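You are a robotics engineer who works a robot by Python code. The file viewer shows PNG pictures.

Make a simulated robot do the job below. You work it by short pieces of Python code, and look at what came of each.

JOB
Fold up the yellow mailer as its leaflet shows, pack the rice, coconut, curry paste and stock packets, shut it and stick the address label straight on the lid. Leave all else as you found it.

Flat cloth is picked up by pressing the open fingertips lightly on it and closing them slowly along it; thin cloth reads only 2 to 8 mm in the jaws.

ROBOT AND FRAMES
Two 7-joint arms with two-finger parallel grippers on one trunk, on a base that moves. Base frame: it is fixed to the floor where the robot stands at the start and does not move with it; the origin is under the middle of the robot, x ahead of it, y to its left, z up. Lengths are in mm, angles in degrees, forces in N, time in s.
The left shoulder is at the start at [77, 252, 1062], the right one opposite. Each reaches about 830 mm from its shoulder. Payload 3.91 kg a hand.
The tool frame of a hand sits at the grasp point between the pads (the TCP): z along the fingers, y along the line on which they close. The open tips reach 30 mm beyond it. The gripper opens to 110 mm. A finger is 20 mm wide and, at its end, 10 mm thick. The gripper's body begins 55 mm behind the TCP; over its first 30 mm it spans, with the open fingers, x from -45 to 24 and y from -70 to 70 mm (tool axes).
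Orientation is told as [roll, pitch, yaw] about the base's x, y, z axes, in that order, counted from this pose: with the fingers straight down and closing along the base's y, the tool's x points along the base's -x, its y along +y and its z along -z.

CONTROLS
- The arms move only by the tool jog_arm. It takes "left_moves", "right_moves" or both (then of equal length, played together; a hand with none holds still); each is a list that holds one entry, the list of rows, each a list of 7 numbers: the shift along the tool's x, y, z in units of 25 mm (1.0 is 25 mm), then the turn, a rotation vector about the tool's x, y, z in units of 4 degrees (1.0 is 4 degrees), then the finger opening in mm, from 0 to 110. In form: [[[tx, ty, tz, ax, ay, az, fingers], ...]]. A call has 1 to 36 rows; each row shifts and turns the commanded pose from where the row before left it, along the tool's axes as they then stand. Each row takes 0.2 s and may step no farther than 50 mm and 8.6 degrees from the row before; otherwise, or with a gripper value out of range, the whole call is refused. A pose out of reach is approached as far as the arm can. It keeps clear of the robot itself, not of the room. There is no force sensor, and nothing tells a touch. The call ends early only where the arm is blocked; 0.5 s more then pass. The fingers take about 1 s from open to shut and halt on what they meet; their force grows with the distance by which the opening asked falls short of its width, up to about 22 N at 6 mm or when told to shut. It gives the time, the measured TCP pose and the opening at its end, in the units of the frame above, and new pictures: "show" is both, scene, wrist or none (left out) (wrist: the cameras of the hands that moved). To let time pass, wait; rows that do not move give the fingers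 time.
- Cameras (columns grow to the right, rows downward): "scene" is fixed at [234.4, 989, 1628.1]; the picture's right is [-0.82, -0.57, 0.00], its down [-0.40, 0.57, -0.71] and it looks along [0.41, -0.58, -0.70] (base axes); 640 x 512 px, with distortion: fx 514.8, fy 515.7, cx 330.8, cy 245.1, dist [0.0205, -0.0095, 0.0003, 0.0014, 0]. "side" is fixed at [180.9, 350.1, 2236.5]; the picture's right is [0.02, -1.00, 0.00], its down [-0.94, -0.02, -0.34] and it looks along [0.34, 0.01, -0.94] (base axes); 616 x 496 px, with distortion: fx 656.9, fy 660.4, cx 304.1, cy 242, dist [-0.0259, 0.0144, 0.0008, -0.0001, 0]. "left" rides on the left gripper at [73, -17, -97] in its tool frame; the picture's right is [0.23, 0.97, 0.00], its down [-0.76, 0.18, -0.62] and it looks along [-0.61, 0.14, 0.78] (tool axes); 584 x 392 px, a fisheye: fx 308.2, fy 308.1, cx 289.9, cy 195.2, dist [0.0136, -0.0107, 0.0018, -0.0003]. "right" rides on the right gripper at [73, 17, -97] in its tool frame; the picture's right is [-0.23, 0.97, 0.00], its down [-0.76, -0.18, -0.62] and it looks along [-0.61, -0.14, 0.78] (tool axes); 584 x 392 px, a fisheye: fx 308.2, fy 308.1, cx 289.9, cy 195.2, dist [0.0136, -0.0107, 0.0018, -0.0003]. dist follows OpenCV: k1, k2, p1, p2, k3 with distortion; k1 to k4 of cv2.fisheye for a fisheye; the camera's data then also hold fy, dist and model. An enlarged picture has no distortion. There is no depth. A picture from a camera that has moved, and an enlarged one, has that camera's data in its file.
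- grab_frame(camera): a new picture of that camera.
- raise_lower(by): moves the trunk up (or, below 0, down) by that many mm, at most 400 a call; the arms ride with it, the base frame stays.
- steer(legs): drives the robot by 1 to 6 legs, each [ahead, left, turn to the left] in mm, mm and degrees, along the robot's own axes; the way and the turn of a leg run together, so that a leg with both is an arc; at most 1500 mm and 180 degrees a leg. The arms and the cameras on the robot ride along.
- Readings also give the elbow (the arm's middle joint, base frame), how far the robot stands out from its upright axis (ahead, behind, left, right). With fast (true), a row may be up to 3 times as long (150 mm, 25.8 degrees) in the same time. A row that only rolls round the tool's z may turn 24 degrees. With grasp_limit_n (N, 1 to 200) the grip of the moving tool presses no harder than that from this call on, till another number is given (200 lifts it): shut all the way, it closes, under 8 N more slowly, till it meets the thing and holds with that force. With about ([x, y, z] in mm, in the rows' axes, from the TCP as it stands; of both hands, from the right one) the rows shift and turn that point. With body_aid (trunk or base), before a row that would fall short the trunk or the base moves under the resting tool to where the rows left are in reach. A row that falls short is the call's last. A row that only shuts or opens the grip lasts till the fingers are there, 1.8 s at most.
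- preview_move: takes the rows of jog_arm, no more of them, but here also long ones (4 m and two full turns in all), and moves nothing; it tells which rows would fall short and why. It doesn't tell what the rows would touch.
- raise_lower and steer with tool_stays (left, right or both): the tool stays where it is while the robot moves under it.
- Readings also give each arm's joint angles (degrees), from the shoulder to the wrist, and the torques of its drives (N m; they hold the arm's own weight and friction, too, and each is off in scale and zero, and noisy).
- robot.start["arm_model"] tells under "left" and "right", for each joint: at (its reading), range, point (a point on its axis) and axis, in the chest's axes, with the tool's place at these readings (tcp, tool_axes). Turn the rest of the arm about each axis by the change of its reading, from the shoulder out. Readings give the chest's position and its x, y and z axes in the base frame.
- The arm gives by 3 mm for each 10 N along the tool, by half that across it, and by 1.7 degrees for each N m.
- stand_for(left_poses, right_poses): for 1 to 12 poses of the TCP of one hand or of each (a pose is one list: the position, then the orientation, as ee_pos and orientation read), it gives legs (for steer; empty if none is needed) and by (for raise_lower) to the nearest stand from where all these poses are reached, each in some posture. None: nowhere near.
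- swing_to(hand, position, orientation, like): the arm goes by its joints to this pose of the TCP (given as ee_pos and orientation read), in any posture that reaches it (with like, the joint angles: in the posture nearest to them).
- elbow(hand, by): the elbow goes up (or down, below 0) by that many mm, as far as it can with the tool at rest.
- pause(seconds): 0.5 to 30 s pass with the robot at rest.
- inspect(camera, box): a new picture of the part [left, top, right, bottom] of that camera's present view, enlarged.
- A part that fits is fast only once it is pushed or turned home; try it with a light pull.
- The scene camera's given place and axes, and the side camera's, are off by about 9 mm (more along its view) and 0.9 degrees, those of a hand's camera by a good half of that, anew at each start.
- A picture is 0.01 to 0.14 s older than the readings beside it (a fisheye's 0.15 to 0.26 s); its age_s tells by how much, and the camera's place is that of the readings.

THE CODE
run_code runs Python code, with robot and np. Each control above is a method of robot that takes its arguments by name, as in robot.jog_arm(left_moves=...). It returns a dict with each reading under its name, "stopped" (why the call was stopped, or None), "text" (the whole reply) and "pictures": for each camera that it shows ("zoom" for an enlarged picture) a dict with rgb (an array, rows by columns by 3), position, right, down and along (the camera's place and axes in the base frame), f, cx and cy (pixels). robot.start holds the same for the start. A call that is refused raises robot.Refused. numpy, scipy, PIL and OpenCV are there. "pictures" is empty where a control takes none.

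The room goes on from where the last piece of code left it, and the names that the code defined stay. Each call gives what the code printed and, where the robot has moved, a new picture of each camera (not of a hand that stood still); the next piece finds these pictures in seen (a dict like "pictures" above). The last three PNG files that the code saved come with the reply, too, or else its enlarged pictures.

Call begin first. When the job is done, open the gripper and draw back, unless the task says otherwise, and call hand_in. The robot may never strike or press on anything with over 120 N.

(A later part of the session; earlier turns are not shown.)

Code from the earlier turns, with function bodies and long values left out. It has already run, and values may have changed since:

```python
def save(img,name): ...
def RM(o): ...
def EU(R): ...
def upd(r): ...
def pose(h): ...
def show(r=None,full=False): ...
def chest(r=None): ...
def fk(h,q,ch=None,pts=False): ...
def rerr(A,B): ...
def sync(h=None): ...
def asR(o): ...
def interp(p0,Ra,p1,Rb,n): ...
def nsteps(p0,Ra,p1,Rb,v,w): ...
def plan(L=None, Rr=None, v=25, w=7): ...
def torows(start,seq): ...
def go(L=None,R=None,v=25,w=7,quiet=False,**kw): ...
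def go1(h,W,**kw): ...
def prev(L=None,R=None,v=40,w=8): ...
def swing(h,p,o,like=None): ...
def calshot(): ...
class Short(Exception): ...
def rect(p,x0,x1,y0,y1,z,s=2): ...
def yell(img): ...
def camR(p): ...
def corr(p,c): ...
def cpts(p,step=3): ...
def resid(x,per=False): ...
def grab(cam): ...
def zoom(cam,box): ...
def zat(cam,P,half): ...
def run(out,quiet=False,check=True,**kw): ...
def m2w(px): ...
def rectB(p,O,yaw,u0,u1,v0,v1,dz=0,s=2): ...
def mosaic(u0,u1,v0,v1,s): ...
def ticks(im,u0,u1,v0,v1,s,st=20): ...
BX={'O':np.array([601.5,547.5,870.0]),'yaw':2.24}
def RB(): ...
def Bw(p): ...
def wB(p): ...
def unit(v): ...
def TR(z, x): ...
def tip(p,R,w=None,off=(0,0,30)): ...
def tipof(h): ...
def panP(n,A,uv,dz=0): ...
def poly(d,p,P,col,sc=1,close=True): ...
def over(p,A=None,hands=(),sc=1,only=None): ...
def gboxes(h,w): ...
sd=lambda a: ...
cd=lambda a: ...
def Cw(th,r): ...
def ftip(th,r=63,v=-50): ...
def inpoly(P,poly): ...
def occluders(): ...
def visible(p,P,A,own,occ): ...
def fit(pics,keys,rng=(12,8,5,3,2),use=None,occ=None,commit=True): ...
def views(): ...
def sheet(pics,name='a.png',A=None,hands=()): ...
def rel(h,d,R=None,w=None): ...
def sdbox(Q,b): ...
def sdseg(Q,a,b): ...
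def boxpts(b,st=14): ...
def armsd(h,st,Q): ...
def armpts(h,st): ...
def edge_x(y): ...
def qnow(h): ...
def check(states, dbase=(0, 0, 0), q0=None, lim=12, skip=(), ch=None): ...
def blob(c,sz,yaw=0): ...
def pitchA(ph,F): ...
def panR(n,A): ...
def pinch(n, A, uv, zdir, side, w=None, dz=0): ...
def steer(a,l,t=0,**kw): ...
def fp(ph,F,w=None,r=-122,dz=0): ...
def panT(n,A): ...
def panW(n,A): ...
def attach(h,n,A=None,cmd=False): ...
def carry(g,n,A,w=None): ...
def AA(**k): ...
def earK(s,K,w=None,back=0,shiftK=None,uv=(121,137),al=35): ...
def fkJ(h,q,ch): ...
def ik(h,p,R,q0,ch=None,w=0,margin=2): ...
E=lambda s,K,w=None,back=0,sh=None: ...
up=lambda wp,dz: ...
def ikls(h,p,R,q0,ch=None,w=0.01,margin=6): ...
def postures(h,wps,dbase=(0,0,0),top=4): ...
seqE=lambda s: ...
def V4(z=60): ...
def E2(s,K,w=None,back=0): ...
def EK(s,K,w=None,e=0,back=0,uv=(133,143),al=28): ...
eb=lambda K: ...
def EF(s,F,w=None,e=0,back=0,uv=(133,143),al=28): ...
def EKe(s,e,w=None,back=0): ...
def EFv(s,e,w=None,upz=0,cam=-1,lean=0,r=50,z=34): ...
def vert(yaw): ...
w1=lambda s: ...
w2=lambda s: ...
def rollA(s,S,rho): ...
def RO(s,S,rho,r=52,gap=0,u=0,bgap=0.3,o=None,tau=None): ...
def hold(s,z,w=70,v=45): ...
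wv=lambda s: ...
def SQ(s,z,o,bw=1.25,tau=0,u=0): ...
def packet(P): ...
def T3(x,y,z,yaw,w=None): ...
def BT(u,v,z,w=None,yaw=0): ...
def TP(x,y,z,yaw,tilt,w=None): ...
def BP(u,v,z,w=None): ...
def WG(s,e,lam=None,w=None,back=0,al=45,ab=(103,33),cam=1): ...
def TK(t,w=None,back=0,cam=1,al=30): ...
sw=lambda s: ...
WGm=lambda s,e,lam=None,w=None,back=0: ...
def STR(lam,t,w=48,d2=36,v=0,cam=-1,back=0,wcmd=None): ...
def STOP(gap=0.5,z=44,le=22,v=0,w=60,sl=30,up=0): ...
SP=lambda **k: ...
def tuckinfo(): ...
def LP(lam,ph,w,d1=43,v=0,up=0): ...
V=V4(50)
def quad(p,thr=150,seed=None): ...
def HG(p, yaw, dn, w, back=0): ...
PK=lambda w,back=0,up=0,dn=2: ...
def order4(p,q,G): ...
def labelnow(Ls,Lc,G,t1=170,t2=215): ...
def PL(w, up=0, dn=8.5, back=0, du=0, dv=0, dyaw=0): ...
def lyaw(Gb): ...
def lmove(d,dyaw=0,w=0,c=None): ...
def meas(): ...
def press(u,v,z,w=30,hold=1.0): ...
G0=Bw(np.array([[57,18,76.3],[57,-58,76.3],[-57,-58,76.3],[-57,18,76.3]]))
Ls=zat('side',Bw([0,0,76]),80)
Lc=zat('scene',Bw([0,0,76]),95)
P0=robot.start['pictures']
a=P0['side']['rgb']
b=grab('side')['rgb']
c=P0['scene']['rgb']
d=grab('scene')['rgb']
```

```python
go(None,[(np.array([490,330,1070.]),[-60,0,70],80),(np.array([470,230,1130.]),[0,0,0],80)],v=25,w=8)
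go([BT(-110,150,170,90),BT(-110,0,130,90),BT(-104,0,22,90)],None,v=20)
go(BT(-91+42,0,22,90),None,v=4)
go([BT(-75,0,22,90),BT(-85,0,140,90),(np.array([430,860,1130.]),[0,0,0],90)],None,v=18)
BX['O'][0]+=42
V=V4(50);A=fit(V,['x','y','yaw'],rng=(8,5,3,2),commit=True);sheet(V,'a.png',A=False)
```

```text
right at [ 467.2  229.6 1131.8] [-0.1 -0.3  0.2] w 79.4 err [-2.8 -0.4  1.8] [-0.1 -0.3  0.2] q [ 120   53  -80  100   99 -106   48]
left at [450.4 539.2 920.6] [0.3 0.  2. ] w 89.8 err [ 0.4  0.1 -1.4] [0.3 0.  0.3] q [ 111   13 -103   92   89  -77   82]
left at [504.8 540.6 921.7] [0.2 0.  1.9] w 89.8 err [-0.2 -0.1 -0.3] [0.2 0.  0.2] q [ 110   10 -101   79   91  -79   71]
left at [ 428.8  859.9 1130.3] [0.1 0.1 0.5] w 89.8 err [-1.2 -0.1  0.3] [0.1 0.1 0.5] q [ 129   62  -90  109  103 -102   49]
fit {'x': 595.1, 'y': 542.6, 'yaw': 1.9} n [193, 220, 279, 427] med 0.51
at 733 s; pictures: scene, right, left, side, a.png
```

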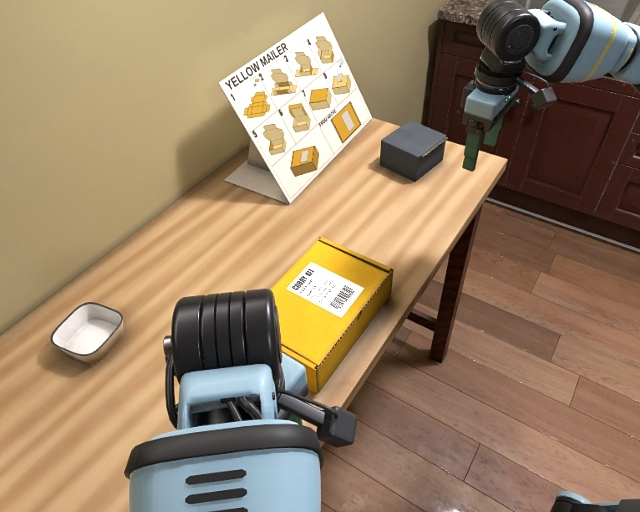

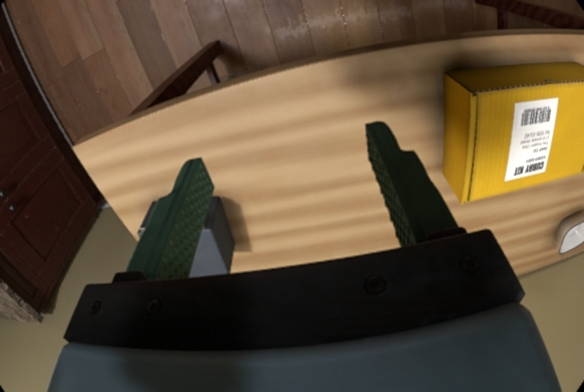

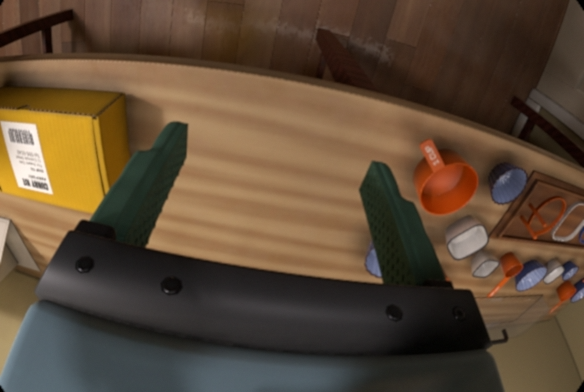

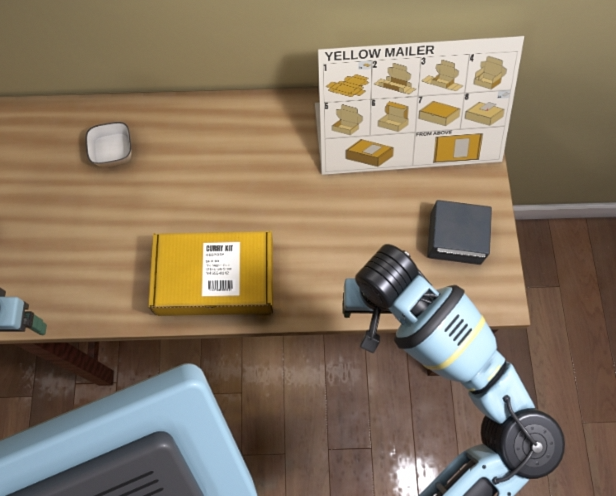

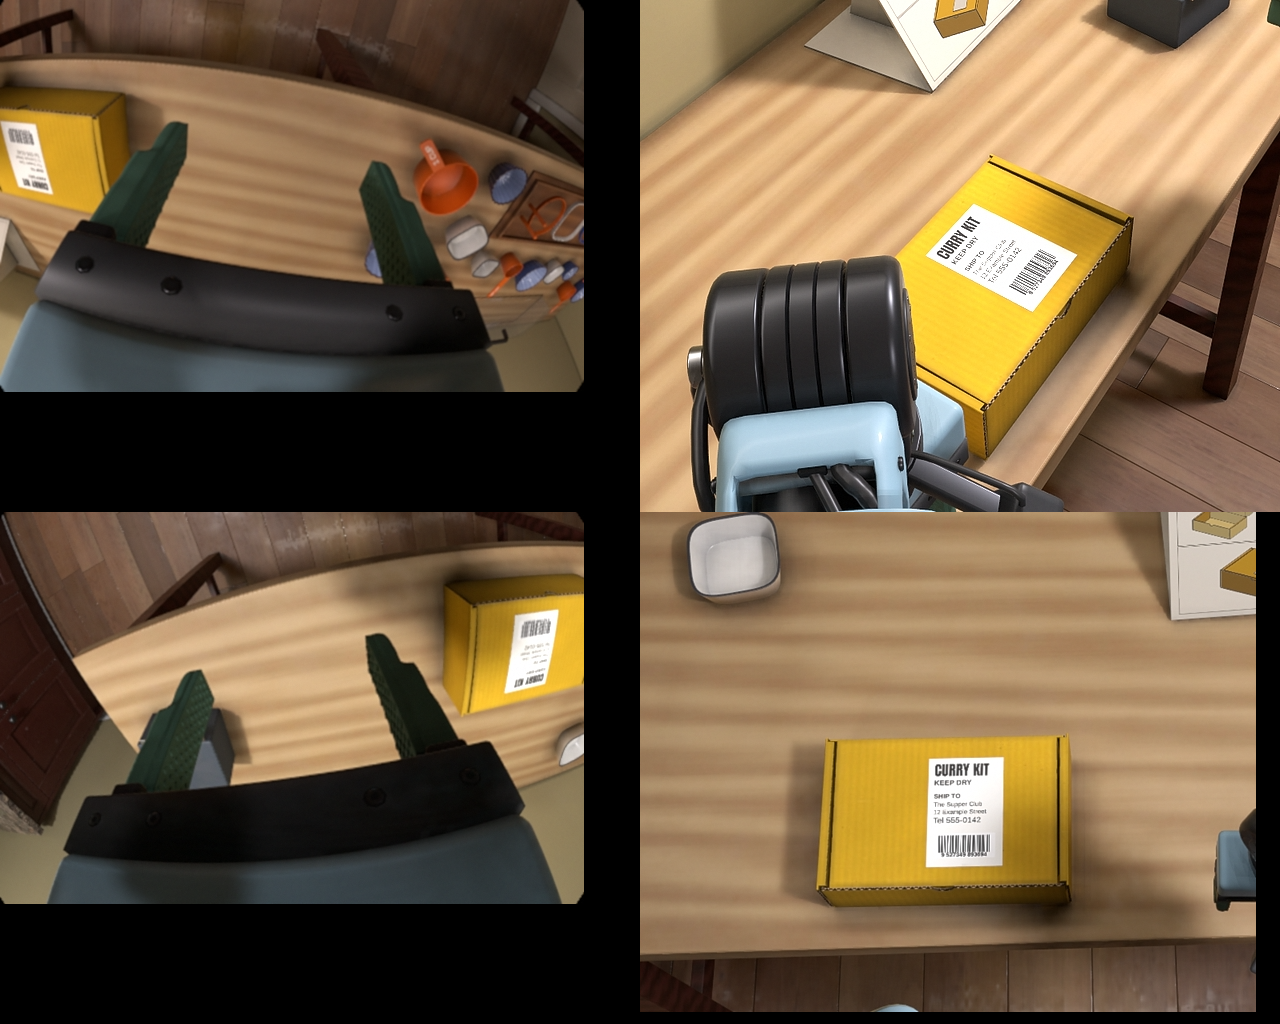

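```python
steer(-120,0);upd(robot.pause(seconds=10))
G0=Bw(np.array([[57,18,75.3],[57,-58,75.3],[-57,-58,72],[-57,18,72]]))
Ls=zat('side',Bw([0,0,60]),80);Lc=zat('scene',Bw([0,0,50]),105)
G=labelnow(Ls,Lc,G0,150,200);Gb=wB(G);print(np.round(Gb,1),'yaw',lyaw(Gb))
sheet([Ls,Lc],'a.png',A=False);show()
```

```text
base [-133.9, 527.0, -0.4] stopped None
[651.4 562.6 945. ] [0.1 0.1]
[653.9 486.2 944.8] [0.1 0.1]
[539.4 482.8 941.9] [0.1 0.1]
[536.9 558.9 941.9] [0.1 0.1]
[[ 57.   18.1  75. ]
 [ 56.9 -58.3  74.8]
 [-57.6 -57.9  71.9]
 [-57.5  18.3  71.9]] yaw (np.float64(-0.13), np.float64(-0.03))
t 744.8 stopped None
  left [309.7, 860.0, 1129.9] [0.2, 0.1, 0.4] w 89.8 q [128.8, 62.3, -90.1, 108.5, 103.2, -102.5, 48.6] elb [86.6, 1062.4, 1246.8]
  right [345.9, 228.7, 1131.0] [-0.1, -0.3, 0.1] w 79.4 q [121.3, 53.1, -81.9, 100.1, 99.2, -105.0, 48.1] elb [127.8, 27.5, 1238.1]
at 745 s; pictures: scene, right, left, side, a.png
```

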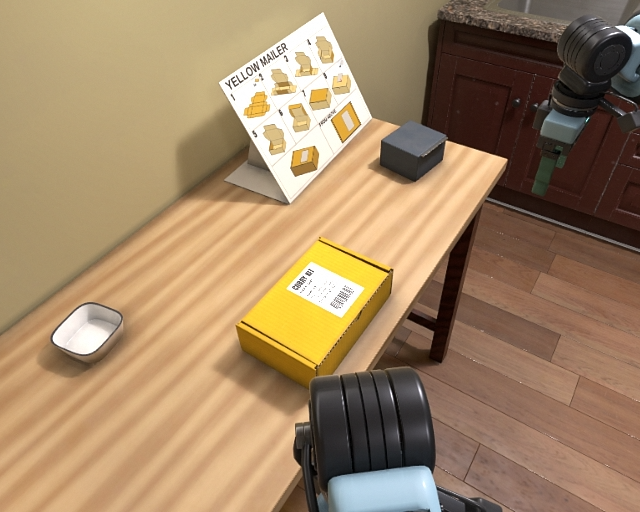

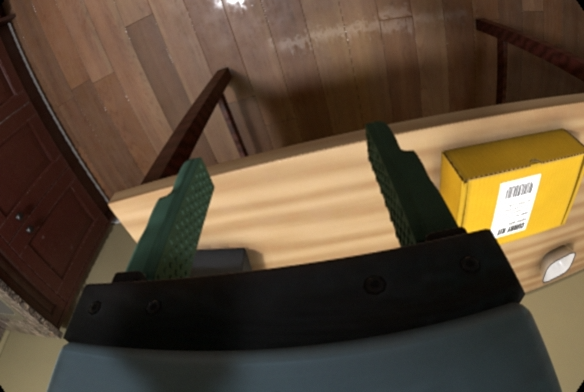

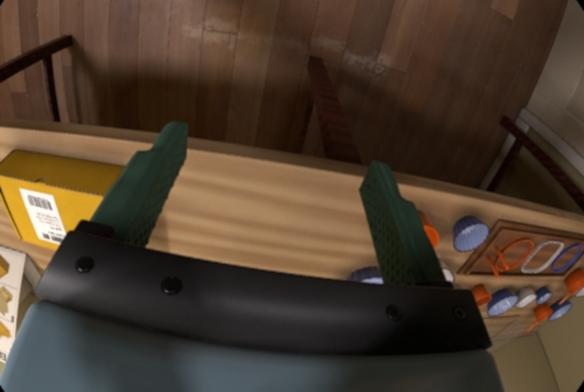

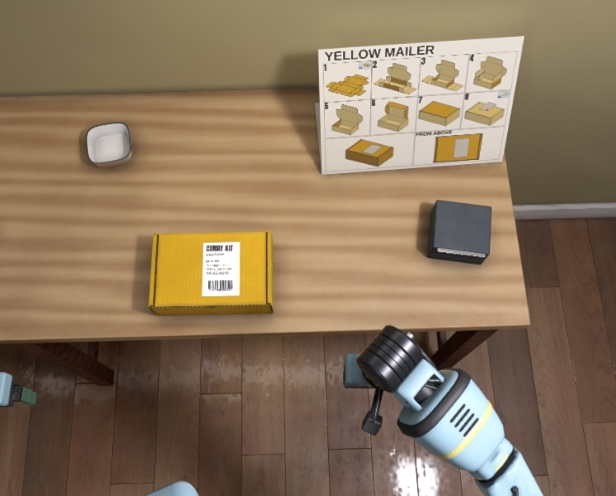

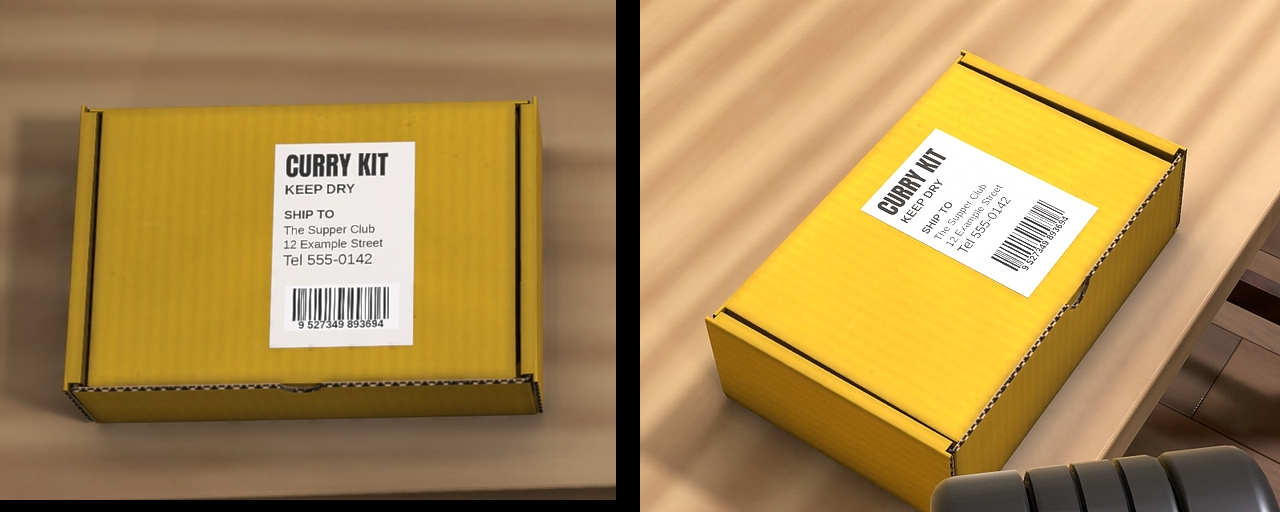

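Request:
hand_in()

```text
Handed in.
```

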